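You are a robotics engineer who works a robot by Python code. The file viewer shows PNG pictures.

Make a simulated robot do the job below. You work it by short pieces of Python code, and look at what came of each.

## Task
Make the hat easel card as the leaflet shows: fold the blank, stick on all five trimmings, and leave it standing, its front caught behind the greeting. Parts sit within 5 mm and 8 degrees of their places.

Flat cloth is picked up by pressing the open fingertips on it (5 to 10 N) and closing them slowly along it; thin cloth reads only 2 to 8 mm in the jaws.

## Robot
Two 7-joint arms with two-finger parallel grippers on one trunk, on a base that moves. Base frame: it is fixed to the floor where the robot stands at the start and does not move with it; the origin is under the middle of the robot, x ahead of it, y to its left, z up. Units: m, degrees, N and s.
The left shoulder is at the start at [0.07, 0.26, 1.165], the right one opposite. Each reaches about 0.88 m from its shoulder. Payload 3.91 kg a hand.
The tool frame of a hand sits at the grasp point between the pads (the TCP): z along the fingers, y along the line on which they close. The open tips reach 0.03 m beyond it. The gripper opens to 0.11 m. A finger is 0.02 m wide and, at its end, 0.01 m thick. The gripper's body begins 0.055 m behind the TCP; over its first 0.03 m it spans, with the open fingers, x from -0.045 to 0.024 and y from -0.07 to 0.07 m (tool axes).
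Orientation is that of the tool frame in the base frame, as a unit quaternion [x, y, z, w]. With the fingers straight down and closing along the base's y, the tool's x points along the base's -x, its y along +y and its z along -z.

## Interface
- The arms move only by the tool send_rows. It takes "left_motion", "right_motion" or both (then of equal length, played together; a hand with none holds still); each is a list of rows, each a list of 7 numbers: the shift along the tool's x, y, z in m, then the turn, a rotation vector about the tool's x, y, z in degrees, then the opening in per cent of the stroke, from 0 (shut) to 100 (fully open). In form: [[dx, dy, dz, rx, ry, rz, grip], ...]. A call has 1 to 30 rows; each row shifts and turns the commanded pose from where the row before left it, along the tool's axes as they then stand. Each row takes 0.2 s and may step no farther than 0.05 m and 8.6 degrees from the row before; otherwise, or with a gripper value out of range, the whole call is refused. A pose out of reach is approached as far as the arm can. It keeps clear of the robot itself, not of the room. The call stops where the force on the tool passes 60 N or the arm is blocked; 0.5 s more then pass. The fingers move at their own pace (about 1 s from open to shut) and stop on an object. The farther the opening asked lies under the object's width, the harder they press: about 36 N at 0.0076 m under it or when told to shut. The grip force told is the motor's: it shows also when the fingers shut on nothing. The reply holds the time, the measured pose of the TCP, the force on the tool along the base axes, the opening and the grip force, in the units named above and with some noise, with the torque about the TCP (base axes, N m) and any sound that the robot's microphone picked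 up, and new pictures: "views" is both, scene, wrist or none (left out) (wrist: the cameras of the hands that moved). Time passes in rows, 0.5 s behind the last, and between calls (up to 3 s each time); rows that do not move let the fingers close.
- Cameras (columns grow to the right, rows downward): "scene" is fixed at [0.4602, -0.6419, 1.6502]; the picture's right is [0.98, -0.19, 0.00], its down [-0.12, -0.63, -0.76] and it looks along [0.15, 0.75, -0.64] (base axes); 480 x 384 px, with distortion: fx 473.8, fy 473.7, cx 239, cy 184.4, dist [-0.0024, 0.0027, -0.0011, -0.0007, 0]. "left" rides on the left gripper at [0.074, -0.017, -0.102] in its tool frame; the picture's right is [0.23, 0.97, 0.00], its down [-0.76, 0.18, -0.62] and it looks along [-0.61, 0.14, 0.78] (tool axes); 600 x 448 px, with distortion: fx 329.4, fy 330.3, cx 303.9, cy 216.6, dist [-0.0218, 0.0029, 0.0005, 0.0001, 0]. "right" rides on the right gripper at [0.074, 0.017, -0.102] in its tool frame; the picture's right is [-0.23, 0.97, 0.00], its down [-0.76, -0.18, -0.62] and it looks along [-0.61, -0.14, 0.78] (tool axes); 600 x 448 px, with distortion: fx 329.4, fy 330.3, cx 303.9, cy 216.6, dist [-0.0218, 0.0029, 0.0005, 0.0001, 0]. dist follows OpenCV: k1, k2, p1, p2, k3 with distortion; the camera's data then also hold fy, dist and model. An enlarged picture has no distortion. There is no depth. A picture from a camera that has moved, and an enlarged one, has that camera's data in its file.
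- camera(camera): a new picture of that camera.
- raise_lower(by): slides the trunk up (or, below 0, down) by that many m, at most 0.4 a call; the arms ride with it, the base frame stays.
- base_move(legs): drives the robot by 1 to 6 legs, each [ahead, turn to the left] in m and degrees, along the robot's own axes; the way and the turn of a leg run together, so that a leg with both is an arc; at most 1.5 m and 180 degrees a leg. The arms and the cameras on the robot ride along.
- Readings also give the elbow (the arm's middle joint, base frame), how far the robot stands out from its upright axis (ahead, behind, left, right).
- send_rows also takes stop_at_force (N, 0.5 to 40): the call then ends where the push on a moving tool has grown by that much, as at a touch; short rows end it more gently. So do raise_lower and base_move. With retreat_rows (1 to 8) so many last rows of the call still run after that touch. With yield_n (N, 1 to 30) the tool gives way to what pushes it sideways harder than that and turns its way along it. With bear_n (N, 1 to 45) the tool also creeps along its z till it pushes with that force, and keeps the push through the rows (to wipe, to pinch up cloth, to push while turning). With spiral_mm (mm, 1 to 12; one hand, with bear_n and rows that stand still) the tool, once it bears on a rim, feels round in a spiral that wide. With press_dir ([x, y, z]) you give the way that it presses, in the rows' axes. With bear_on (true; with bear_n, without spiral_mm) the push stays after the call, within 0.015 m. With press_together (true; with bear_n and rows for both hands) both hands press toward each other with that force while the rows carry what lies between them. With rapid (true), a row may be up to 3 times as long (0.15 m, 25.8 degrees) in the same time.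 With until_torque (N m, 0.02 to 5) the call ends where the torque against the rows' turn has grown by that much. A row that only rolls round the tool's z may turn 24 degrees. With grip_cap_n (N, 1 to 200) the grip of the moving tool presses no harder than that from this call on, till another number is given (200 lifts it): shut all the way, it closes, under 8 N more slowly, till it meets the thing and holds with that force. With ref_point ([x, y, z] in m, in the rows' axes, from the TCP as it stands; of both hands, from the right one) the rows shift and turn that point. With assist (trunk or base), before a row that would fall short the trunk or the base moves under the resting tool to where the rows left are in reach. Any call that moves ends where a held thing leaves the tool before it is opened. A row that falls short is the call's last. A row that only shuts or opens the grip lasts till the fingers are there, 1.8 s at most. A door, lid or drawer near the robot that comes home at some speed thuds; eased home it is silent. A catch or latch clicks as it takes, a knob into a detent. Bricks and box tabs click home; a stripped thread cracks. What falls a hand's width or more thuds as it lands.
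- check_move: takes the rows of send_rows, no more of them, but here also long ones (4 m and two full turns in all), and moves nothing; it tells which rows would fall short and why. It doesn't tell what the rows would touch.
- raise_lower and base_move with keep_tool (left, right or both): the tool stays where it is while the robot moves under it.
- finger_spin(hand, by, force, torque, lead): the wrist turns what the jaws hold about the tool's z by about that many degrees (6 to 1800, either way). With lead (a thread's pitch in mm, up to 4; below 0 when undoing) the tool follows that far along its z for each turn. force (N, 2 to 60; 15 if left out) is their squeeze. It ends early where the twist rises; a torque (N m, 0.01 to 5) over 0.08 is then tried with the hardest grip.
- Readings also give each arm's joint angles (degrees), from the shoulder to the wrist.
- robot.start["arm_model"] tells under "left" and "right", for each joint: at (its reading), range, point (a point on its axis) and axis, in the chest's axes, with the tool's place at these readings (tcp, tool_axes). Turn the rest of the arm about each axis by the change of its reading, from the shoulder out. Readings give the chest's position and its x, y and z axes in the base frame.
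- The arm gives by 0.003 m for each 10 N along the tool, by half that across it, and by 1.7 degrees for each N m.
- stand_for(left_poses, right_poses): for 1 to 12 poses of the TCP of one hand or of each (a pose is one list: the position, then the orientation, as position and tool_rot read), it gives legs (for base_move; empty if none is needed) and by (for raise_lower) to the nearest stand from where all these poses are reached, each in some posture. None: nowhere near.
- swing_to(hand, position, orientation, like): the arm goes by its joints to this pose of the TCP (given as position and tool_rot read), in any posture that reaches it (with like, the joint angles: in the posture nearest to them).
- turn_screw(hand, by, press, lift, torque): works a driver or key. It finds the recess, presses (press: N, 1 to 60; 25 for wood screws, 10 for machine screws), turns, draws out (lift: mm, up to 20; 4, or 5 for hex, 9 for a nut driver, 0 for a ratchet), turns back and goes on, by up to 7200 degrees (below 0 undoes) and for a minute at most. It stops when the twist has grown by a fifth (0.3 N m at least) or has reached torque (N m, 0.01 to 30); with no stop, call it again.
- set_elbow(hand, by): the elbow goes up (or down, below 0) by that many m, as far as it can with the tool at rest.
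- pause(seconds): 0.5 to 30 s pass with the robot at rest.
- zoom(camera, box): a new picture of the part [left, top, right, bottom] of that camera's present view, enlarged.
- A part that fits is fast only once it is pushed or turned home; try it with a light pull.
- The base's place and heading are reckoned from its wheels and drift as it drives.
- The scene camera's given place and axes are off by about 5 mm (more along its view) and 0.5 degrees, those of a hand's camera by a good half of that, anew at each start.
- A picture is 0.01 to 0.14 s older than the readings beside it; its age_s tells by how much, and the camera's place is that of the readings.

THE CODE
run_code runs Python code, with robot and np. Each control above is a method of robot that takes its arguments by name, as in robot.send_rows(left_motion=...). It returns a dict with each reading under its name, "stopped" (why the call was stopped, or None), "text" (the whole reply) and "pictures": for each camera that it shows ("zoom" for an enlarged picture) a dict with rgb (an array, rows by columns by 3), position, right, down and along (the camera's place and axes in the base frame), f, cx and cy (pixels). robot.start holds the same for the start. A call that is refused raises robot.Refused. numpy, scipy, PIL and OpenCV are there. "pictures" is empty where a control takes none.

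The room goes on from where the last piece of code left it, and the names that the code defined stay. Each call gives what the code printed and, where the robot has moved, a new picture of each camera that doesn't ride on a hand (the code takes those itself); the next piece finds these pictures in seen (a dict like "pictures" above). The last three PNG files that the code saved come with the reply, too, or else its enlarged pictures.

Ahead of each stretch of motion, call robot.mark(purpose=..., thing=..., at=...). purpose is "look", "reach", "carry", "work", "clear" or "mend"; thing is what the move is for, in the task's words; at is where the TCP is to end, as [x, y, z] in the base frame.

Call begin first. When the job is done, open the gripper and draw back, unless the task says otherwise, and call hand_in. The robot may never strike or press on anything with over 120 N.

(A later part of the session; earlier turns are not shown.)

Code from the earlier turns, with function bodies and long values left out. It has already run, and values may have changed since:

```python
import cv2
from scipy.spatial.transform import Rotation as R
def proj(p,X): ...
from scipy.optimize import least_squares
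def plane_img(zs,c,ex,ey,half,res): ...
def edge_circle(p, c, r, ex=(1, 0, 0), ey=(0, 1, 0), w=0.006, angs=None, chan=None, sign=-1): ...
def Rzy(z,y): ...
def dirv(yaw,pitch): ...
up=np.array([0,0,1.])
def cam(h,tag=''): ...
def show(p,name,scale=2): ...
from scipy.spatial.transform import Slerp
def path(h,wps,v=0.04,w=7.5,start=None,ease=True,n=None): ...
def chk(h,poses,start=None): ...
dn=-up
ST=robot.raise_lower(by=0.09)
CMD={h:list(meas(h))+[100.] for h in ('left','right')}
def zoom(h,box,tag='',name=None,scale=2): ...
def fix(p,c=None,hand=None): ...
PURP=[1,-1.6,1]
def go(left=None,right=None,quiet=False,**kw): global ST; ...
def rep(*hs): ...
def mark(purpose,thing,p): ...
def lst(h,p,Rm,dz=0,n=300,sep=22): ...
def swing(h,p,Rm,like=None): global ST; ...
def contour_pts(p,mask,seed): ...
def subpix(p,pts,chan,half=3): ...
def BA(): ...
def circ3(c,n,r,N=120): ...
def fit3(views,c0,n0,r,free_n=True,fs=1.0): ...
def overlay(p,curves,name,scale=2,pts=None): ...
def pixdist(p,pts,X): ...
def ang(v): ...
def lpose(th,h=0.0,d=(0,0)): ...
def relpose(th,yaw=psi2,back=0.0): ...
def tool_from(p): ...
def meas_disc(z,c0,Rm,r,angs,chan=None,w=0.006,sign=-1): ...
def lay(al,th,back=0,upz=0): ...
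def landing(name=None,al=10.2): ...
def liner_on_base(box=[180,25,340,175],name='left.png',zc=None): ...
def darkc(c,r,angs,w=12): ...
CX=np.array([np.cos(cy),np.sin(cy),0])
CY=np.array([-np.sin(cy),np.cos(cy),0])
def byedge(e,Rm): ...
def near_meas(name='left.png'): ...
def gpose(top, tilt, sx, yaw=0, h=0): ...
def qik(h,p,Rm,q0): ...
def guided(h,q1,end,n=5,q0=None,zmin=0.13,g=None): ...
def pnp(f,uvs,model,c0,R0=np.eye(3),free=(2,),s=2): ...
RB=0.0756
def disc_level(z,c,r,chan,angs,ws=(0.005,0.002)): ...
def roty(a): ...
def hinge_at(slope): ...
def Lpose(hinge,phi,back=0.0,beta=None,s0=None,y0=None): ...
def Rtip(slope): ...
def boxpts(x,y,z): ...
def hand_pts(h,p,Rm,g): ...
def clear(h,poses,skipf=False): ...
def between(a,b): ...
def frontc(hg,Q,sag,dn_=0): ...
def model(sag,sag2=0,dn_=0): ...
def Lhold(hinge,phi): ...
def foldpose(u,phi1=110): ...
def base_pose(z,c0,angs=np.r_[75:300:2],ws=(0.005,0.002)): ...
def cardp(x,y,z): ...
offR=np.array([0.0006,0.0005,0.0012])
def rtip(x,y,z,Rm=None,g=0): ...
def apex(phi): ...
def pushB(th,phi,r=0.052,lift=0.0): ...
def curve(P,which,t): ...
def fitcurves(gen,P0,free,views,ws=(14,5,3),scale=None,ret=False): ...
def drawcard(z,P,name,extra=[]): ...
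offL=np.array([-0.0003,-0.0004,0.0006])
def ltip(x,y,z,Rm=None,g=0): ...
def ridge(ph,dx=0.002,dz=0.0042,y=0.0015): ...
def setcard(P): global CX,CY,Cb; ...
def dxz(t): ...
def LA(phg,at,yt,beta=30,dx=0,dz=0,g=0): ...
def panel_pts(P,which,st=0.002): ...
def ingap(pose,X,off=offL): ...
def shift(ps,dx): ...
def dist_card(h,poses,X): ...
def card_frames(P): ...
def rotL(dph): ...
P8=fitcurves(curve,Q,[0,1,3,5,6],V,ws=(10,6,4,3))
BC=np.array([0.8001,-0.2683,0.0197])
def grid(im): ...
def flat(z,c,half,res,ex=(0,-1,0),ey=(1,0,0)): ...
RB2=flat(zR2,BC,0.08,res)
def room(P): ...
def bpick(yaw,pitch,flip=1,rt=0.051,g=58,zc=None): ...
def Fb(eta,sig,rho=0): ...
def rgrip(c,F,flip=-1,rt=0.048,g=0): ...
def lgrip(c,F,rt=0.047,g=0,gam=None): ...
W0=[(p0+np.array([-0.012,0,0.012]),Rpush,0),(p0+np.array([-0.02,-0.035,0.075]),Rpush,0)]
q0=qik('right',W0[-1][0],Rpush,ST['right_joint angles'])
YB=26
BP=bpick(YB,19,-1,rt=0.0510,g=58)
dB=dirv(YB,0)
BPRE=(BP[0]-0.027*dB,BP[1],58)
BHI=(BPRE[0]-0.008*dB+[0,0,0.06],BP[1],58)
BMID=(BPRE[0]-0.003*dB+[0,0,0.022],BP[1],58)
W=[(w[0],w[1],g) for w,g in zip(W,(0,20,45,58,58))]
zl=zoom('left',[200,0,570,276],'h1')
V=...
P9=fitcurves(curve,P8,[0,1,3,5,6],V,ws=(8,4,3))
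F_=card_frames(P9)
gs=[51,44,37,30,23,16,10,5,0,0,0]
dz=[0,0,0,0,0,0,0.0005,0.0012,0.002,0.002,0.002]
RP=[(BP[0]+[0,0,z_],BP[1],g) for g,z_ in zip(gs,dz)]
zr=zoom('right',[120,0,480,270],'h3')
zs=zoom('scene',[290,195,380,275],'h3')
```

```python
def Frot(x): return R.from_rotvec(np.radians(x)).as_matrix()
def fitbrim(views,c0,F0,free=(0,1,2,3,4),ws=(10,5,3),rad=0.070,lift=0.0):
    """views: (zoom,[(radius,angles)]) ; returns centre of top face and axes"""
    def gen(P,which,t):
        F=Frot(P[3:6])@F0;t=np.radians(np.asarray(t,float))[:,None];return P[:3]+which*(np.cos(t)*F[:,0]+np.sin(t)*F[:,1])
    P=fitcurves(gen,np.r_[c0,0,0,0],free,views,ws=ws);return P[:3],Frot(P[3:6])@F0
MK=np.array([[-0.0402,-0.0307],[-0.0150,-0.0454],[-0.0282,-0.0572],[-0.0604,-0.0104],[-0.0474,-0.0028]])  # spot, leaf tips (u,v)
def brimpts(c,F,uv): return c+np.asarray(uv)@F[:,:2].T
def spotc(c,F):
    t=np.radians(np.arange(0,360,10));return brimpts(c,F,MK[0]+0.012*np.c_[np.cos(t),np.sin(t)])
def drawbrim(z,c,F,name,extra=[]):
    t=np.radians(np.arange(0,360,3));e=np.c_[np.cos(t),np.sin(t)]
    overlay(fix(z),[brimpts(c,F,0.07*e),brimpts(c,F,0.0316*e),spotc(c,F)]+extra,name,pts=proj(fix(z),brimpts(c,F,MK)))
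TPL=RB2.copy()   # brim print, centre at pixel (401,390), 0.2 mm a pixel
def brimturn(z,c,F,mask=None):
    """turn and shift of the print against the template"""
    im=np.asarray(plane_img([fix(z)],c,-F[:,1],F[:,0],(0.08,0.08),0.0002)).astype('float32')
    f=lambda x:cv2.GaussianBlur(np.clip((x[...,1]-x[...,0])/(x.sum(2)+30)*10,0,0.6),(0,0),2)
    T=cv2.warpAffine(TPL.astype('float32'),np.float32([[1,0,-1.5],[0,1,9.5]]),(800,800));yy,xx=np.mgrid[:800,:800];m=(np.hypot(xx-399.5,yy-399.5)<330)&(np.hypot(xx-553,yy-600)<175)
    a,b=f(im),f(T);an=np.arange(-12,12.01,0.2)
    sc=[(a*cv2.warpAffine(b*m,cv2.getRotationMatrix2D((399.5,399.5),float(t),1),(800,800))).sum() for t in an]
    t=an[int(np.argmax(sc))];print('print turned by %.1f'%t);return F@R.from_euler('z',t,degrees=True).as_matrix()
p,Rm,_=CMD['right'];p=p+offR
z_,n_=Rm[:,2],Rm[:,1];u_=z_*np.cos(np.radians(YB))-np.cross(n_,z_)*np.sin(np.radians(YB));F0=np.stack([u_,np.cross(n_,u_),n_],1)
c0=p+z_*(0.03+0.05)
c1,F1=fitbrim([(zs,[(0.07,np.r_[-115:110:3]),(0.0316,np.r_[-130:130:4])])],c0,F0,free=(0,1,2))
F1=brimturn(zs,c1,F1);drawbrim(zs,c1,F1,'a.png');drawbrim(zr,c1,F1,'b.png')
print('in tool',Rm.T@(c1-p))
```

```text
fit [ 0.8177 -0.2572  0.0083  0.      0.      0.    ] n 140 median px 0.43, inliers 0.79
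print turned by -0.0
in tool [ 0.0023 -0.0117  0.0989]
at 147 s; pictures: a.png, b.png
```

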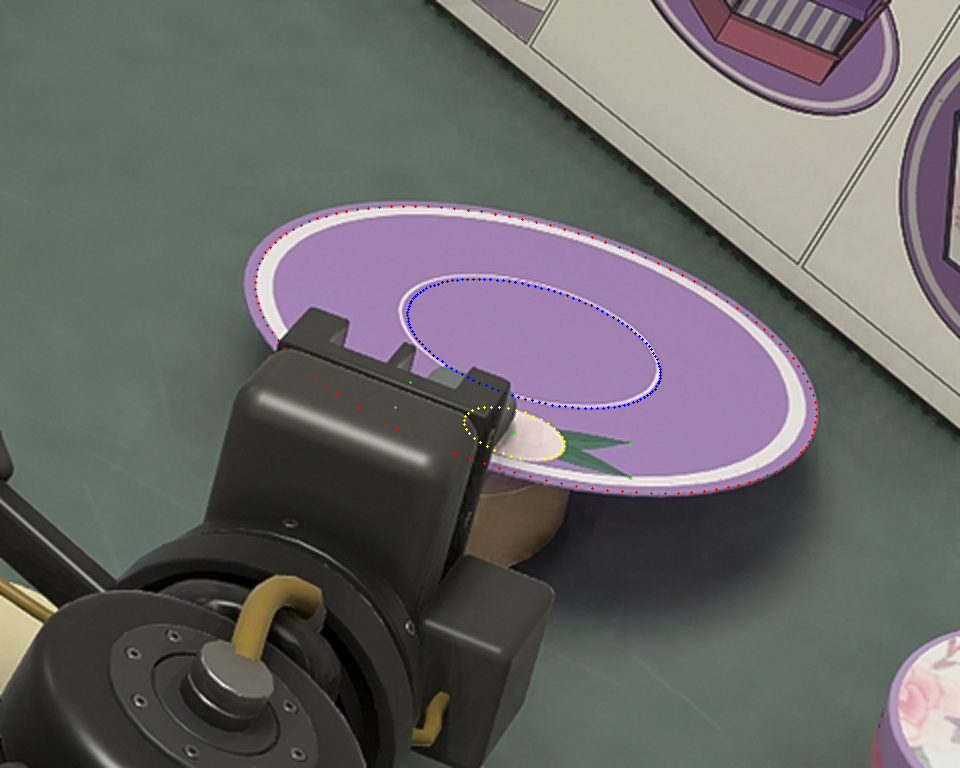

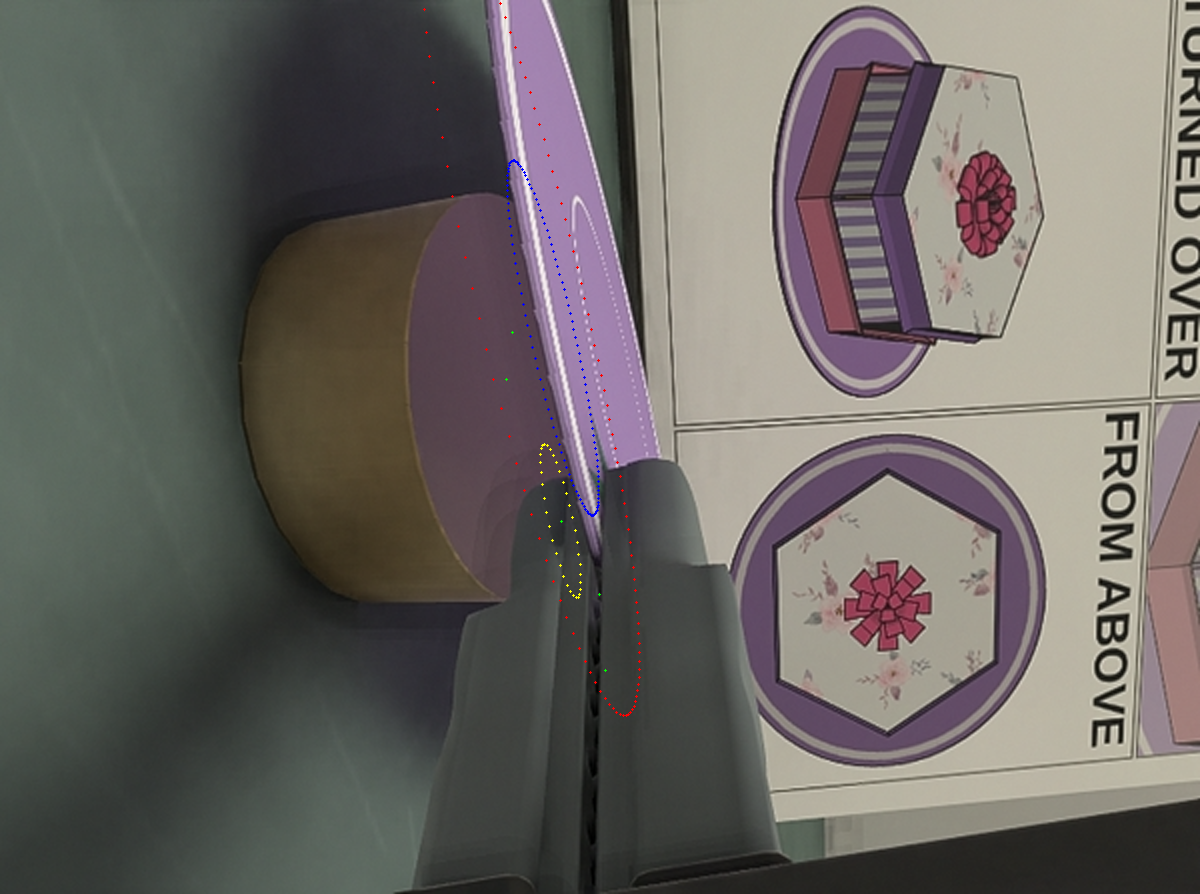

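```python
print(PURP)
def brim_inplane(z,c,F,angs,ws=(0.006,0.002)):
    f=fix(z);c=np.array(c,float)
    for w in ws:
        P,u=edge_circle(f,c,0.07,F[:,0],F[:,1],w=w,angs=angs,chan=[0,-0.2,0.2] if False else np.array([0.5,-0.6,0.5]))
        X=(P-c)@F[:,:2];r=least_squares(lambda x:np.linalg.norm(X-x[:2],axis=1)-x[2],[0,0,0.07],loss='cauchy',f_scale=0.0003)
        c=c+F[:,:2]@r.x[:2]
    print('radius %.4f, median mm %.2f'%(r.x[2],1000*np.median(np.abs(r.fun))));return c
c1=brim_inplane(zs,c0+n_*0.0004,F0,np.r_[-115:110:3])
F1=brimturn(zs,c1,F0);drawbrim(zs,c1,F1,'a.png');drawbrim(zr,c1,F1,'b.png')
print('in tool',Rm.T@(c1-p))
```

```text
[1, -1.6, 1]
radius 0.0697, median mm 0.17
print turned by 0.2
in tool [-0.0009  0.0004  0.0756]
at 147 s; pictures: a.png, b.png
```

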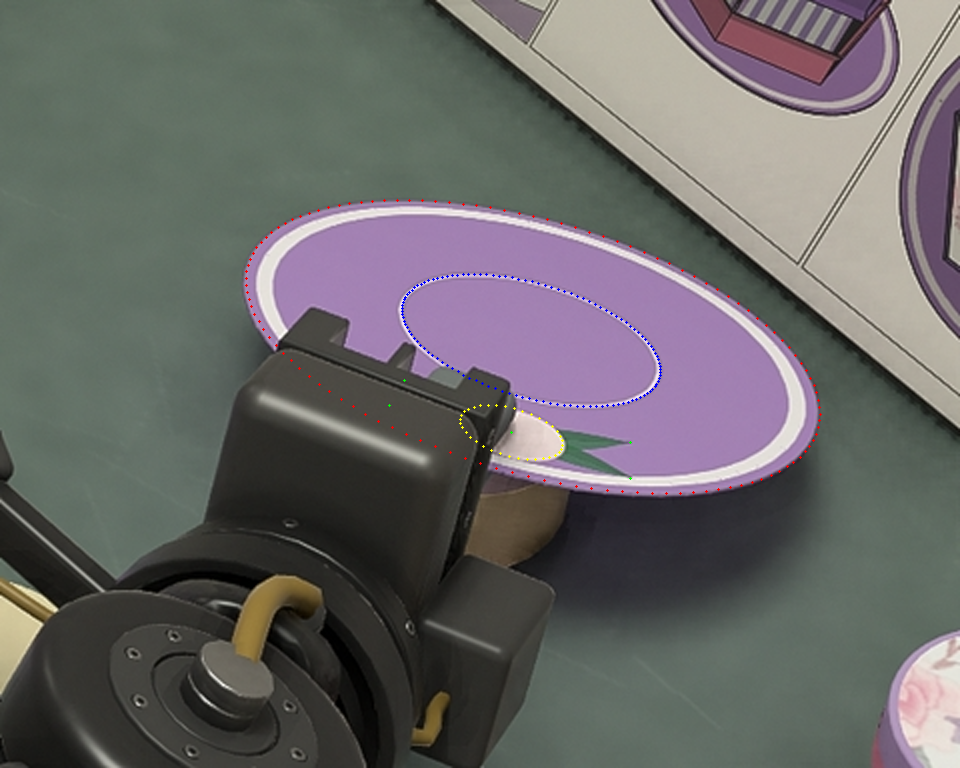

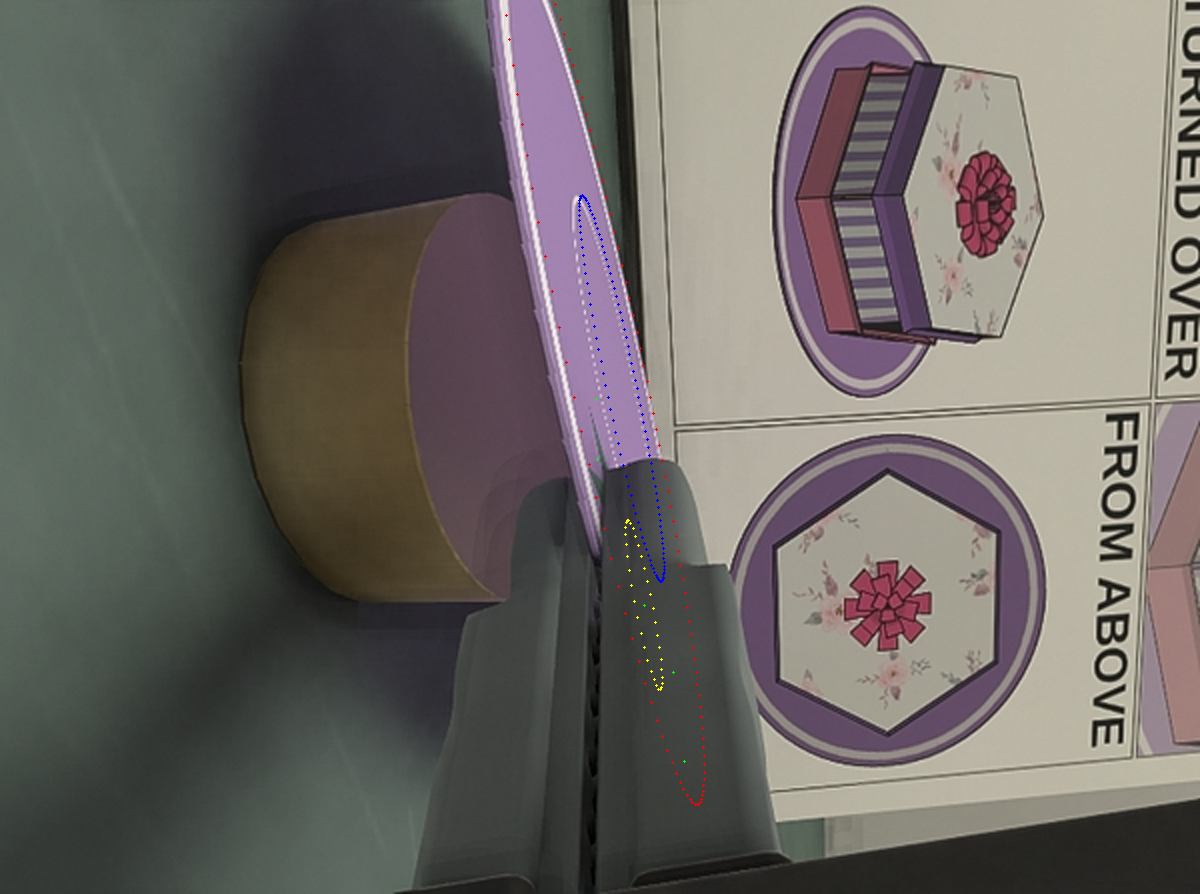

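```python
bR_c=np.array([-0.0009,0.0,0.0756]);bR_F=Rm.T@F1
def rhold(c,F,g=0):
    Rm=F@bR_F.T;return np.array(c)-Rm@bR_c-offR,Rm,g
CH=np.array([0.685,0.285,0.175]);FH=Fb(28,-8,5)
RH=rhold(CH,FH);GAM=28
LH=lgrip(CH,FH,rt=0.045,g=20);LHpre=(LH[0]-0.042*LH[1][:,2],LH[1],20)
print('right');qs=lst('right',RH[0],RH[1]);print('left');ql=lst('left',LH[0],LH[1])
p0,R0,_=CMD['right']
Rmid=Slerp([0,1],R.from_matrix([R0,RH[1]]))
W=[(p0+np.array([-0.006,0.0,0.045]),R0,0),(np.array([0.70,-0.22,0.145]),Rmid(0.15).as_matrix(),0),(np.array([0.66,0.05,0.18]),Rmid(0.7).as_matrix(),0),RH]
RP=path('right',W,v=0.042)
pl,Rl,_=CMD['left'];Rlm=Slerp([0,1],R.from_matrix([Rl,LHpre[1]]))
LP=path('left',[(pl+np.array([-0.005,0.015,0.05]),Rlm(0.08).as_matrix(),11),(np.array([0.70,0.47,0.17]),Rlm(0.6).as_matrix(),20),LHpre],n=len(RP))
print(len(RP),len(LP),clear('right',RP),clear('left',LP),between(LP[-1],RP[-1]))
print(chk('right',RP),chk('left',LP+[LH]))
CARD=np.vstack([panel_pts(P9,'A'),panel_pts(P9,'B')]);print(dist_card('left',LP,CARD))
```

```text
right
     [  66   26 -131  130   70  -36  129] score 14 elbow [ 0.62 -0.17  0.26]
     [ -3  -9  -2 130 -57 -35 123] score 14 elbow [ 0.3  -0.01  0.05]
     [  49   34 -103  130   45  -35  128] score 14 elbow [ 0.56 -0.22  0.2 ]
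     [  0   7 -19 130 -35 -35 124] score 14 elbow [ 0.33 -0.09  0.05]
     [ 33  34 -81 130  27 -34 127] score 14 elbow [ 0.5  -0.23  0.15]
left
     [  68   45 -101   92    6   49  -16] score 43 elbow [0.47 0.73 0.31]
     [ 57  45 -78  92 -19  49 -28] score 43 elbow [0.45 0.72 0.27]
     [ 47  41 -56  89 -42  46 -39] score 42 elbow [0.44 0.71 0.23]
     [  78   42 -122   91   29   48   -5] score 25 elbow [0.5  0.72 0.35]
     [ 39  33 -34  85 -66  38 -51] score 18 elbow [0.44 0.67 0.19]
17 18 {'f-bpost': (29, 0), 'h-table': (26, 0), 'h-lpost': (20, 0)} {} 121
every row is in reach every row is in reach
[31, 54, 63, 71, 78, 83, 85, 86, 87, 88, 89, 90, 91, 84, 76, 66, 56, 52]
at 147 s; pictures: scene
```

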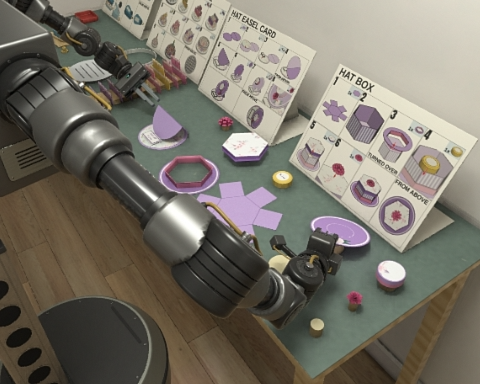

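```python
RP=[(p0+[0,0,0.005],R0,0)]+path('right',W,v=0.042,start=(p0+[0,0,0.005],R0,0),n=18)
LP=[tuple(CMD['left'])]+LP
mark('carry','brim',RH[0])
go(left=LP,right=RP)
zl=zoom('left',[100,0,500,300],'i1');zr=zoom('right',[120,0,480,270],'i1');s=cam('scene','i1')
uv=proj(fix(s),CH[None])[0];zs=zoom('scene',[uv[0]-45,uv[1]-36,uv[0]+45,uv[1]+36],'i1')
drawbrim(zl,CH,FH,'a.png');drawbrim(zr,CH,FH,'b.png');drawbrim(zs,CH,FH,'c.png')
```

```text
left p [0.6858 0.403  0.1776] err mm [-0.3  0.6  1.9] deg [ 0.1 -0.1 -0.1] F [-0.6  0.3  0.5] gap 0.0222 grip 0.0 
   q [56.3, 47.9, -75.9, 88.9, -22.3, 54.3, -31.0] elbow [0.44 0.74 0.28]
right p [0.6393 0.2239 0.1804] err mm [ 0.1 -0.4 -0.2] deg [ 0.1  0.1 -0.2] F [-0.1 -0.3  1.1] gap 0.0001 grip 34.7 
   q [30.6, 33.6, -76.7, 130.1, 23.8, -34.6, 126.5] elbow [ 0.49 -0.23  0.14]
["left joints allow a turn about the tool's z of: [180.0, -230.0]", "right joints allow a turn about the tool's z of: [40.0, -290.0]"]
at 151 s; pictures: scene, a.png, b.png, c.png
```

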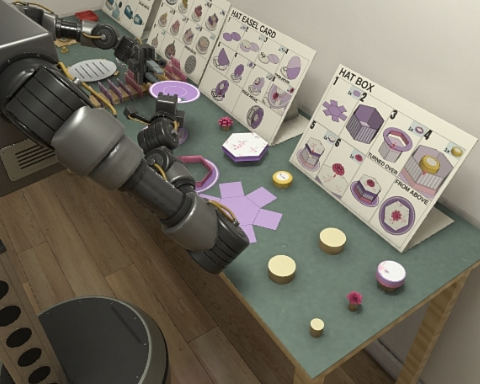

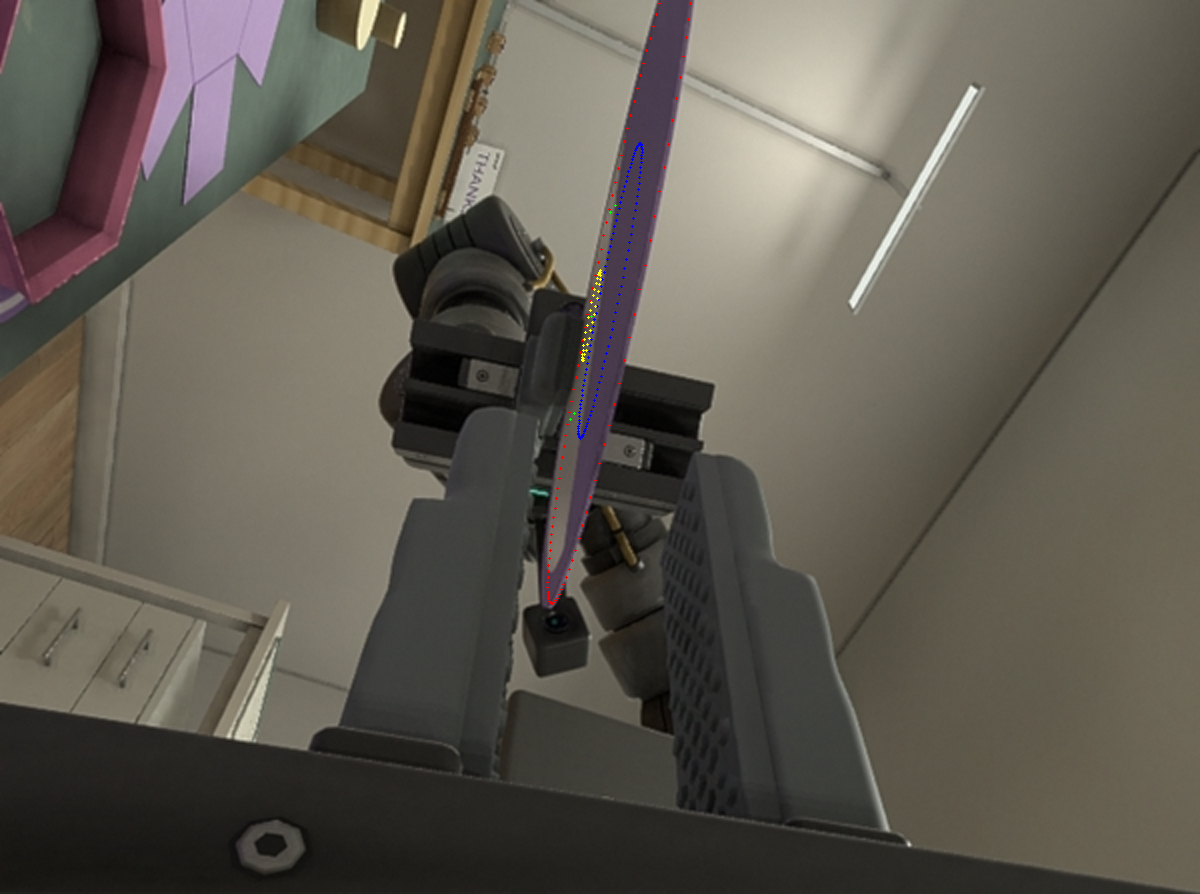

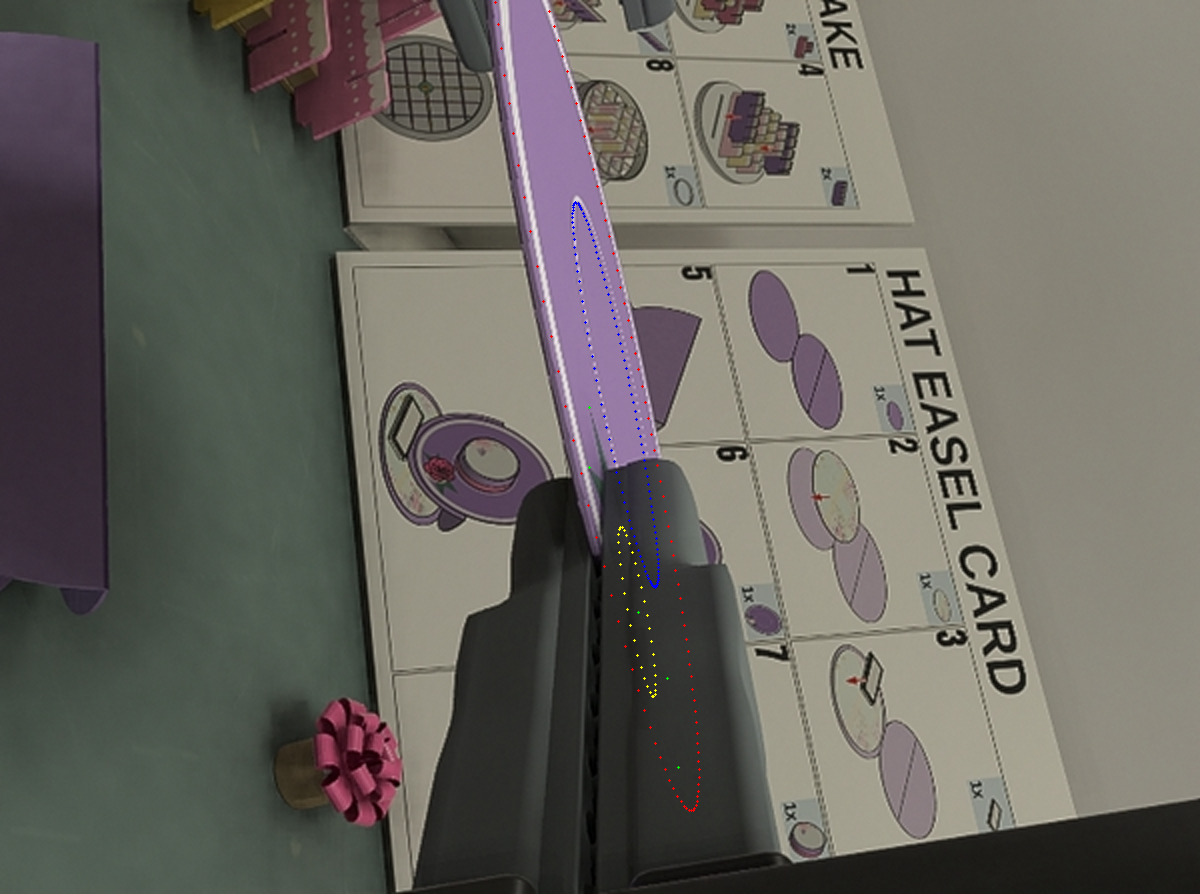

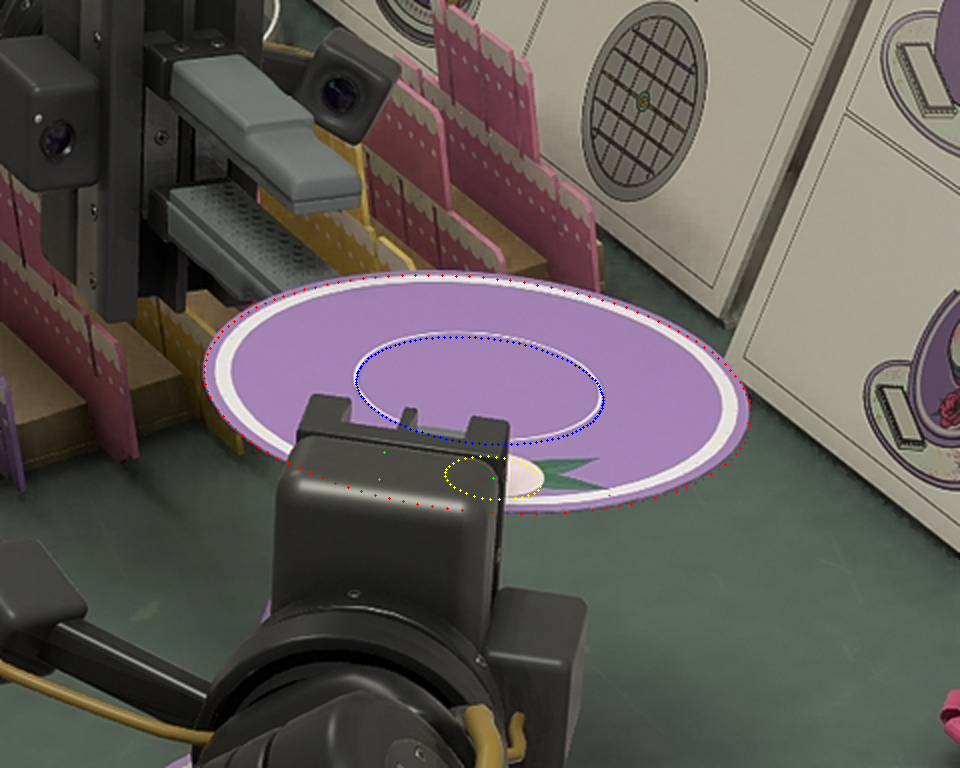

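```python
LH=lgrip(CH+[0,0,0.0004],FH,rt=0.045,g=20)
LP=path('left',[LH],n=5)+[(LH[0],LH[1],g) for g in (11,3,0,0,0)]
mark('reach','brim: hand-over to the left hand',LH[0])
go(left=LP,stop_at_force=12)
rep('right')
def disc(c,F,r=0.07):
    t=np.radians(np.arange(0,360,6));e=np.c_[np.cos(t),np.sin(t)];return np.vstack([brimpts(c,F,k*e) for k in np.arange(0.01,r+1e-6,0.01)])
def dist_pts(h,ps,X): 
    out={}
    for k,H in hand_pts(h,*ps).items(): out[k]=round(np.linalg.norm(H[:,None]-X[None],axis=2).min()*1000)
    return out
setcard(P9);F_=card_frames(P9);Cfin=F_['m'].copy();Ffin=Fb(P9[3],48.5)
for tl in (0,12,20):
    Rg=R.from_rotvec(-np.radians(tl)*CY).as_matrix()@Rzy(CY*0.5-up*0.866,-CX)
    ps=rtip(-0.042,0.003,0.0068+0.006,Rg);print(tl,Rg[:,2].round(2),dist_pts('right',ps,disc(Cfin,Ffin)),dist_pts('right',ps,disc(Cfin+0.012*Ffin[:,2],Ffin)),between(lgrip(Cfin,Ffin),ps),clear('right',[ps]));lst('right',ps[0],ps[1])
```

```text
left p [0.6862 0.3612 0.1756] err mm [ 0.4  0.8 -0. ] deg [ 0.2 -0.1 -0.1] F [ 1.3 -0.  -0.5] gap 0.0003 grip 34.7 
   q [55.4, 44.5, -75.2, 91.5, -21.6, 48.4, -30.0] elbow [0.45 0.72 0.27]
["left joints allow a turn about the tool's z of: [180.0, -230.0]"]
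right p [0.6392 0.2237 0.1807] err mm [-0.  -0.6  0.1] deg [ 0.1  0.1 -0.2] F [ 0.2 -1.   1.3] gap 0.0001 grip 34.8 
   q [30.6, 33.6, -76.7, 130.2, 23.8, -34.6, 126.6] elbow [ 0.49 -0.23  0.14]
["left joints allow a turn about the tool's z of: [180.0, -230.0]"]
0 [-0.    0.5  -0.87] {'f': 18, 'h': 11, 'c': 80, 'w': 90} {'f': 9, 'h': 3, 'c': 70, 'w': 79} 58 {'f-table': (7, 0)}
     [ 66   3 -89  89 -57 -22  79] score 26 elbow [ 0.64 -0.01  0.27]
     [  80    0 -111   92  -39  -13   91] score 23 elbow [0.66 0.01 0.35]
     [ 51   0 -65  86 -74 -35  67] score 10 elbow [ 0.59 -0.    0.2 ]
     [ 100  -16 -147   94   -3   -7  114] score 0 elbow [0.64 0.1  0.46]
12 [ 0.18  0.5  -0.85] {'f': 17, 'h': 31, 'c': 91, 'w': 113} {'f': 9, 'h': 19, 'c': 81, 'w': 102} 69 {'f-table': (5, 0), 'c-ring': (25, 0)}
     [ 62   3 -88  96 -57 -38  76] score 26 elbow [ 0.63 -0.01  0.25]
     [  78   -1 -111   97  -40  -30   89] score 22 elbow [0.66 0.01 0.34]
     [ 47   1 -66  93 -71 -49  63] score 13 elbow [ 0.58 -0.01  0.18]
     [  95  -12 -136   99  -18  -24  106] score 11 elbow [0.65 0.08 0.43]
20 [ 0.29  0.5  -0.81] {'f': 17, 'h': 44, 'c': 98, 'w': 127} {'f': 9, 'h': 32, 'c': 87, 'w': 115} 79 {'f-table': (4, 0), 'c-ring': (20, 0)}
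     [ 56   3 -84  98 -57 -51  68] score 26 elbow [ 0.61 -0.02  0.22]
     [  74   -1 -108  100  -43  -42   85] score 22 elbow [0.65 0.01 0.31]
     [ 40   0 -61  97 -67 -61  51] score 17 elbow [ 0.54 -0.01  0.14]
     [ 23  -8 -39  97 -69 -74  26] score 15 elbow [0.45 0.03 0.09]
     [  91  -11 -131  101  -26  -35  102] score 12 elbow [0.65 0.07 0.41]
at 154 s; pictures: scene
```

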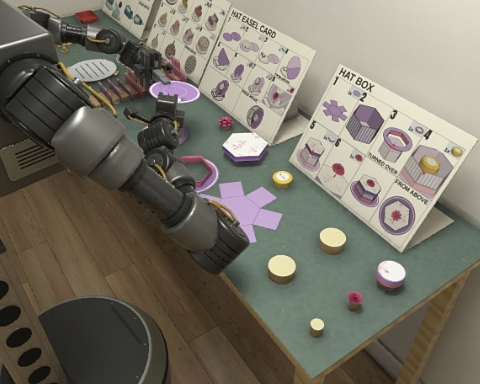

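```python
pL,RL_,_=CMD['left'];bL_c=RL_.T@(CH+[0,0,0.0004]-(pL+offL));bL_F=RL_.T@FH
def lhold(c,F,g=0):
    Rm=F@bL_F.T;return np.array(c)-Rm@bL_c-offL,Rm,g
def lbrim(ps): return ps[0]+offL+ps[1]@bL_c,ps[1]@bL_F
Rg=R.from_rotvec(-np.radians(8)*CY).as_matrix()@Rzy(CY*0.5-up*0.866,-CX)
GH=rtip(-0.044,0.004,0.0068+0.0065+0.007,Rg)
pr,Rr,_=CMD['right'];Rs=Slerp([0,1],R.from_matrix([Rr,Rg]))
R1=[(pr,Rr,14)]*2+path('right',[(pr-0.04*Rr[:,2],Rr,14)],start=(pr,Rr,14),n=3)
R2=path('right',[(np.array([0.60,0.235,0.165]),Rs(0.42).as_matrix(),8),(GH[0]+[-0.004,-0.025,0.05],Rs(0.9).as_matrix(),0),GH],start=R1[-1],v=0.03,w=7.5)
Cpre=Cfin+0.007*Ffin[:,2]+0.012*up
Fs=Slerp([0,1],R.from_matrix([FH,Ffin]))
L2=path('left',[lhold([0.71,0.34,0.165],Fs(0.5).as_matrix()),lhold(Cpre+[0.003,0,0.04],Fs(0.97).as_matrix()),lhold(Cpre,Ffin)],n=len(R2))
print(len(R1),len(R2),len(L2))
for a,b in zip(L2,R2):
    D=disc(*lbrim(a));print(min(dist_pts('right',b,D).values()),between(a,b),round(np.linalg.norm(D[:,None]-CARD[None,::5],axis=2).min()*1000),end=' | ')
print(clear('right',R1+R2),clear('left',L2),dist_card('right',R2,CARD))
print(chk('right',R1+R2),chk('left',L2))
```

```text
5 21 21
21 122 121 | 26 128 122 | 33 135 122 | 39 140 121 | 44 143 118 | 48 146 115 | 50 149 112 | 52 150 108 | 51 150 104 | 49 149 100 | 46 146 95 | 42 141 89 | 38 136 82 | 34 129 75 | 30 123 66 | 27 116 58 | 26 109 49 | 24 103 41 | 19 83 31 | 16 67 20 | 15 59 14 | {'f-table': (13, 25)} {} [151, 151, 150, 148, 145, 142, 138, 134, 130, 125, 120, 114, 107, 99, 90, 81, 70, 59, 44, 27, 18]
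every row is in reach every row is in reach
at 154 s; pictures: scene
```

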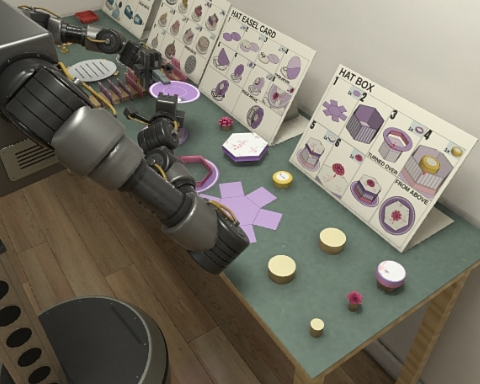

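```python
mark('carry','brim',lhold(Cfin,Ffin)[0])
LP=[tuple(CMD['left'])]*len(R1)+L2
go(left=LP,right=R1+R2)
zl=zoom('left',[100,0,500,300],'j1');zr=zoom('right',[0,0,600,448],'j1');zs=zoom('scene',[120,75,205,155],'j1')
cb,Fb_=lbrim(CMD['left'])
ex=[curve(P9,'B',np.arange(-90,91,2)),curve(P9,'base',np.arange(18,343,2))]
drawbrim(zl,cb,Fb_,'a.png',ex);drawbrim(zr,cb,Fb_,'b.png',ex);drawbrim(zs,cb,Fb_,'c.png',ex)
```

```text
left p [0.7186 0.4339 0.0935] err mm [ 0.3 -1.1 -0.1] deg [-0.2  0.3  0. ] F [0.4 0.2 0. ] gap 0.0003 grip 35.3 
   q [80.6, 31.4, -122.5, 62.2, -12.2, 74.9, -91.5] elbow [0.54 0.67 0.35]
right p [0.6207 0.3567 0.037 ] err mm [0.2 0.4 0.1] deg [ 0.1 -0.2 -0.2] F [-1.1  0.6 -0.6] gap 0.0001 grip 28.2 
   q [76.0, 0.9, -104.7, 96.4, -45.3, -26.4, 88.1] elbow [0.66 0.   0.32]
["left joints allow a turn about the tool's z of: [160.0, -270.0]", "right joints allow a turn about the tool's z of: [110.0, -280.0]"]
at 160 s; pictures: scene, a.png, b.png, c.png
```

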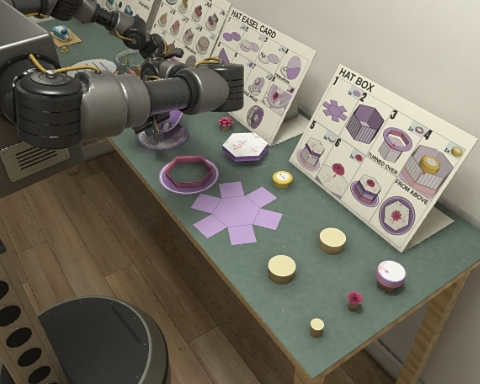

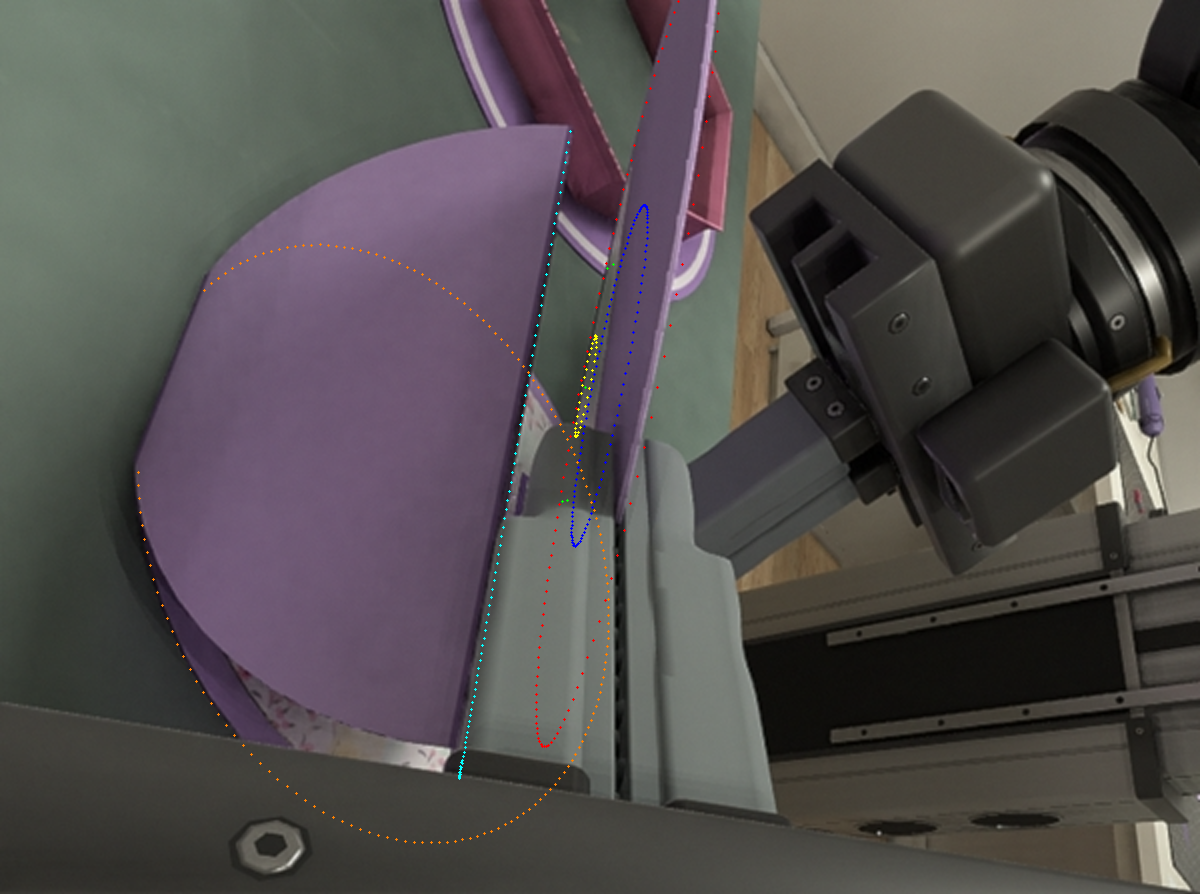

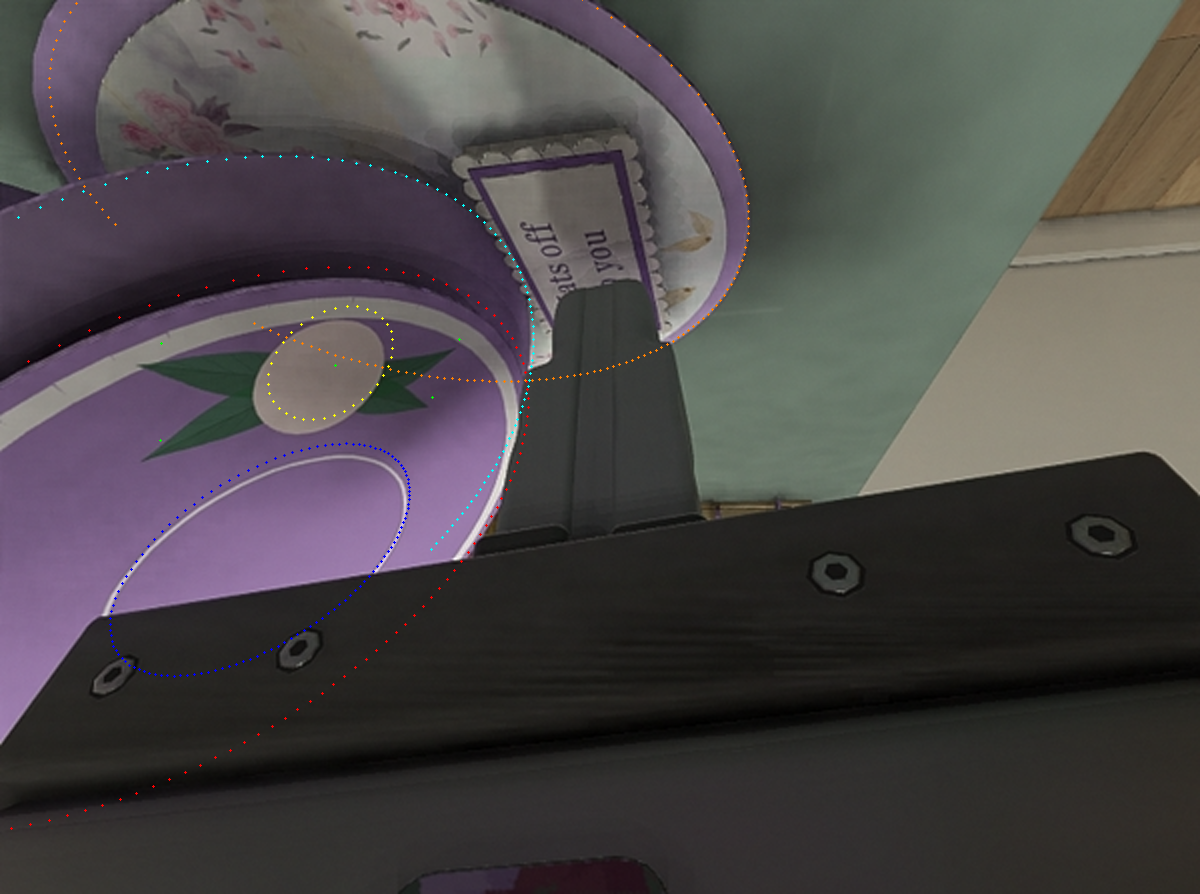

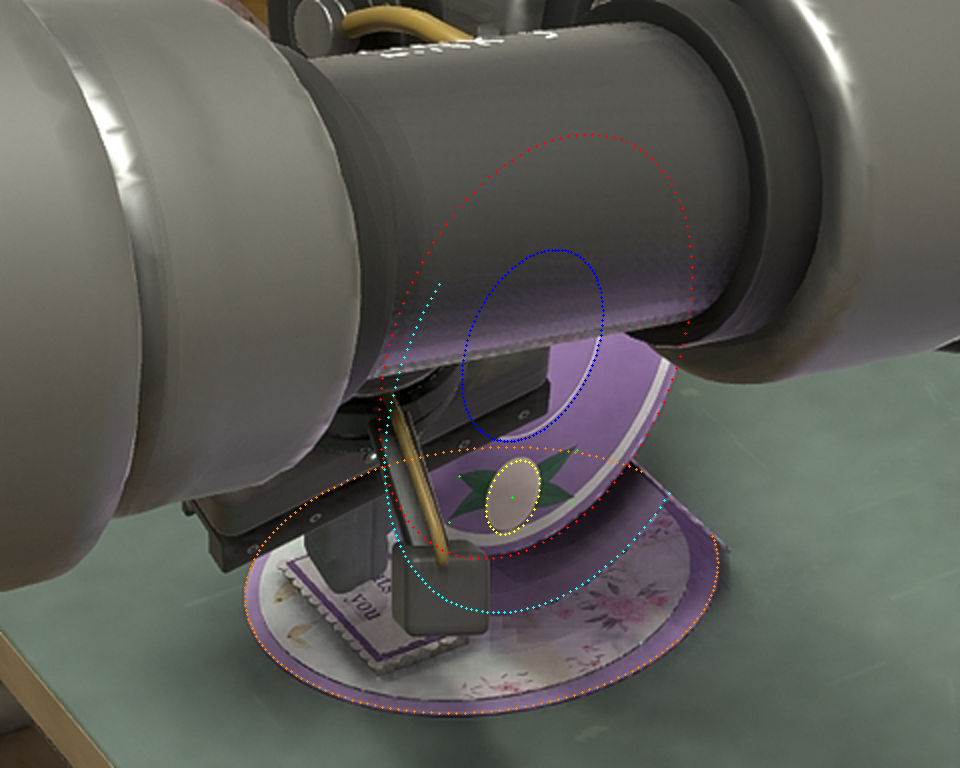

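```python
p,Rm,_=CMD['right']
RP=[(p+[0,0,-0.003],Rm,0),(p+[0,0,-0.0055],Rm,0)]+[(p+[0,0,-0.0055],Rm,0)]*4
mark('work','hold the card down by the greeting',p+[0,0,-0.008])
go(right=RP,bear_n=7,bear_on=True,press_dir=[float(x) for x in Rm.T@dn])
print(ST['text'][-400:])
zl=zoom('left',[100,0,500,400],'j2');zr=zoom('right',[0,0,400,300],'j2');zs=zoom('scene',[125,100,195,155],'j2')
cb,Fb_=lbrim(CMD['left'])
drawbrim(zl,cb,Fb_,'a.png',ex);drawbrim(zr,cb,Fb_,'b.png',ex)
```

```text
right p [0.6215 0.3558 0.027 ] err mm [ 1.1 -0.5 -4.4] deg [ 0.3 -0.2 -0.2] F [-0.1 -1.2  7.1] gap 0.0001 grip 28.2 
   q [74.7, 1.1, -105.1, 95.4, -44.1, -26.8, 86.6] elbow [ 0.65 -0.    0.32]
["right joints allow a turn about the tool's z of: [120.0, -280.0]"]
, -105.1, 95.4, -44.1, -26.8, 86.6]
right_elbow: [0.5993, 0.2566, 1.1457]
right joints allow a turn about the tool's z of: [120.0, -280.0]
trunk travel left (down, up): [-0.765, 0.175]
robot x, y, heading: [0.1094, 0.2459, 29.9]
stands out: [0.69, 0.284, 0.515, 0.324]
chest position: [0.1067, 0.2473, 1.2541]
chest axes: [[0.8669, 0.4985, 0.0004], [-0.4985, 0.8669, 0.0002], [-0.0003, -0.0004, 1.0]]
at 162 s; pictures: scene, a.png, b.png
```

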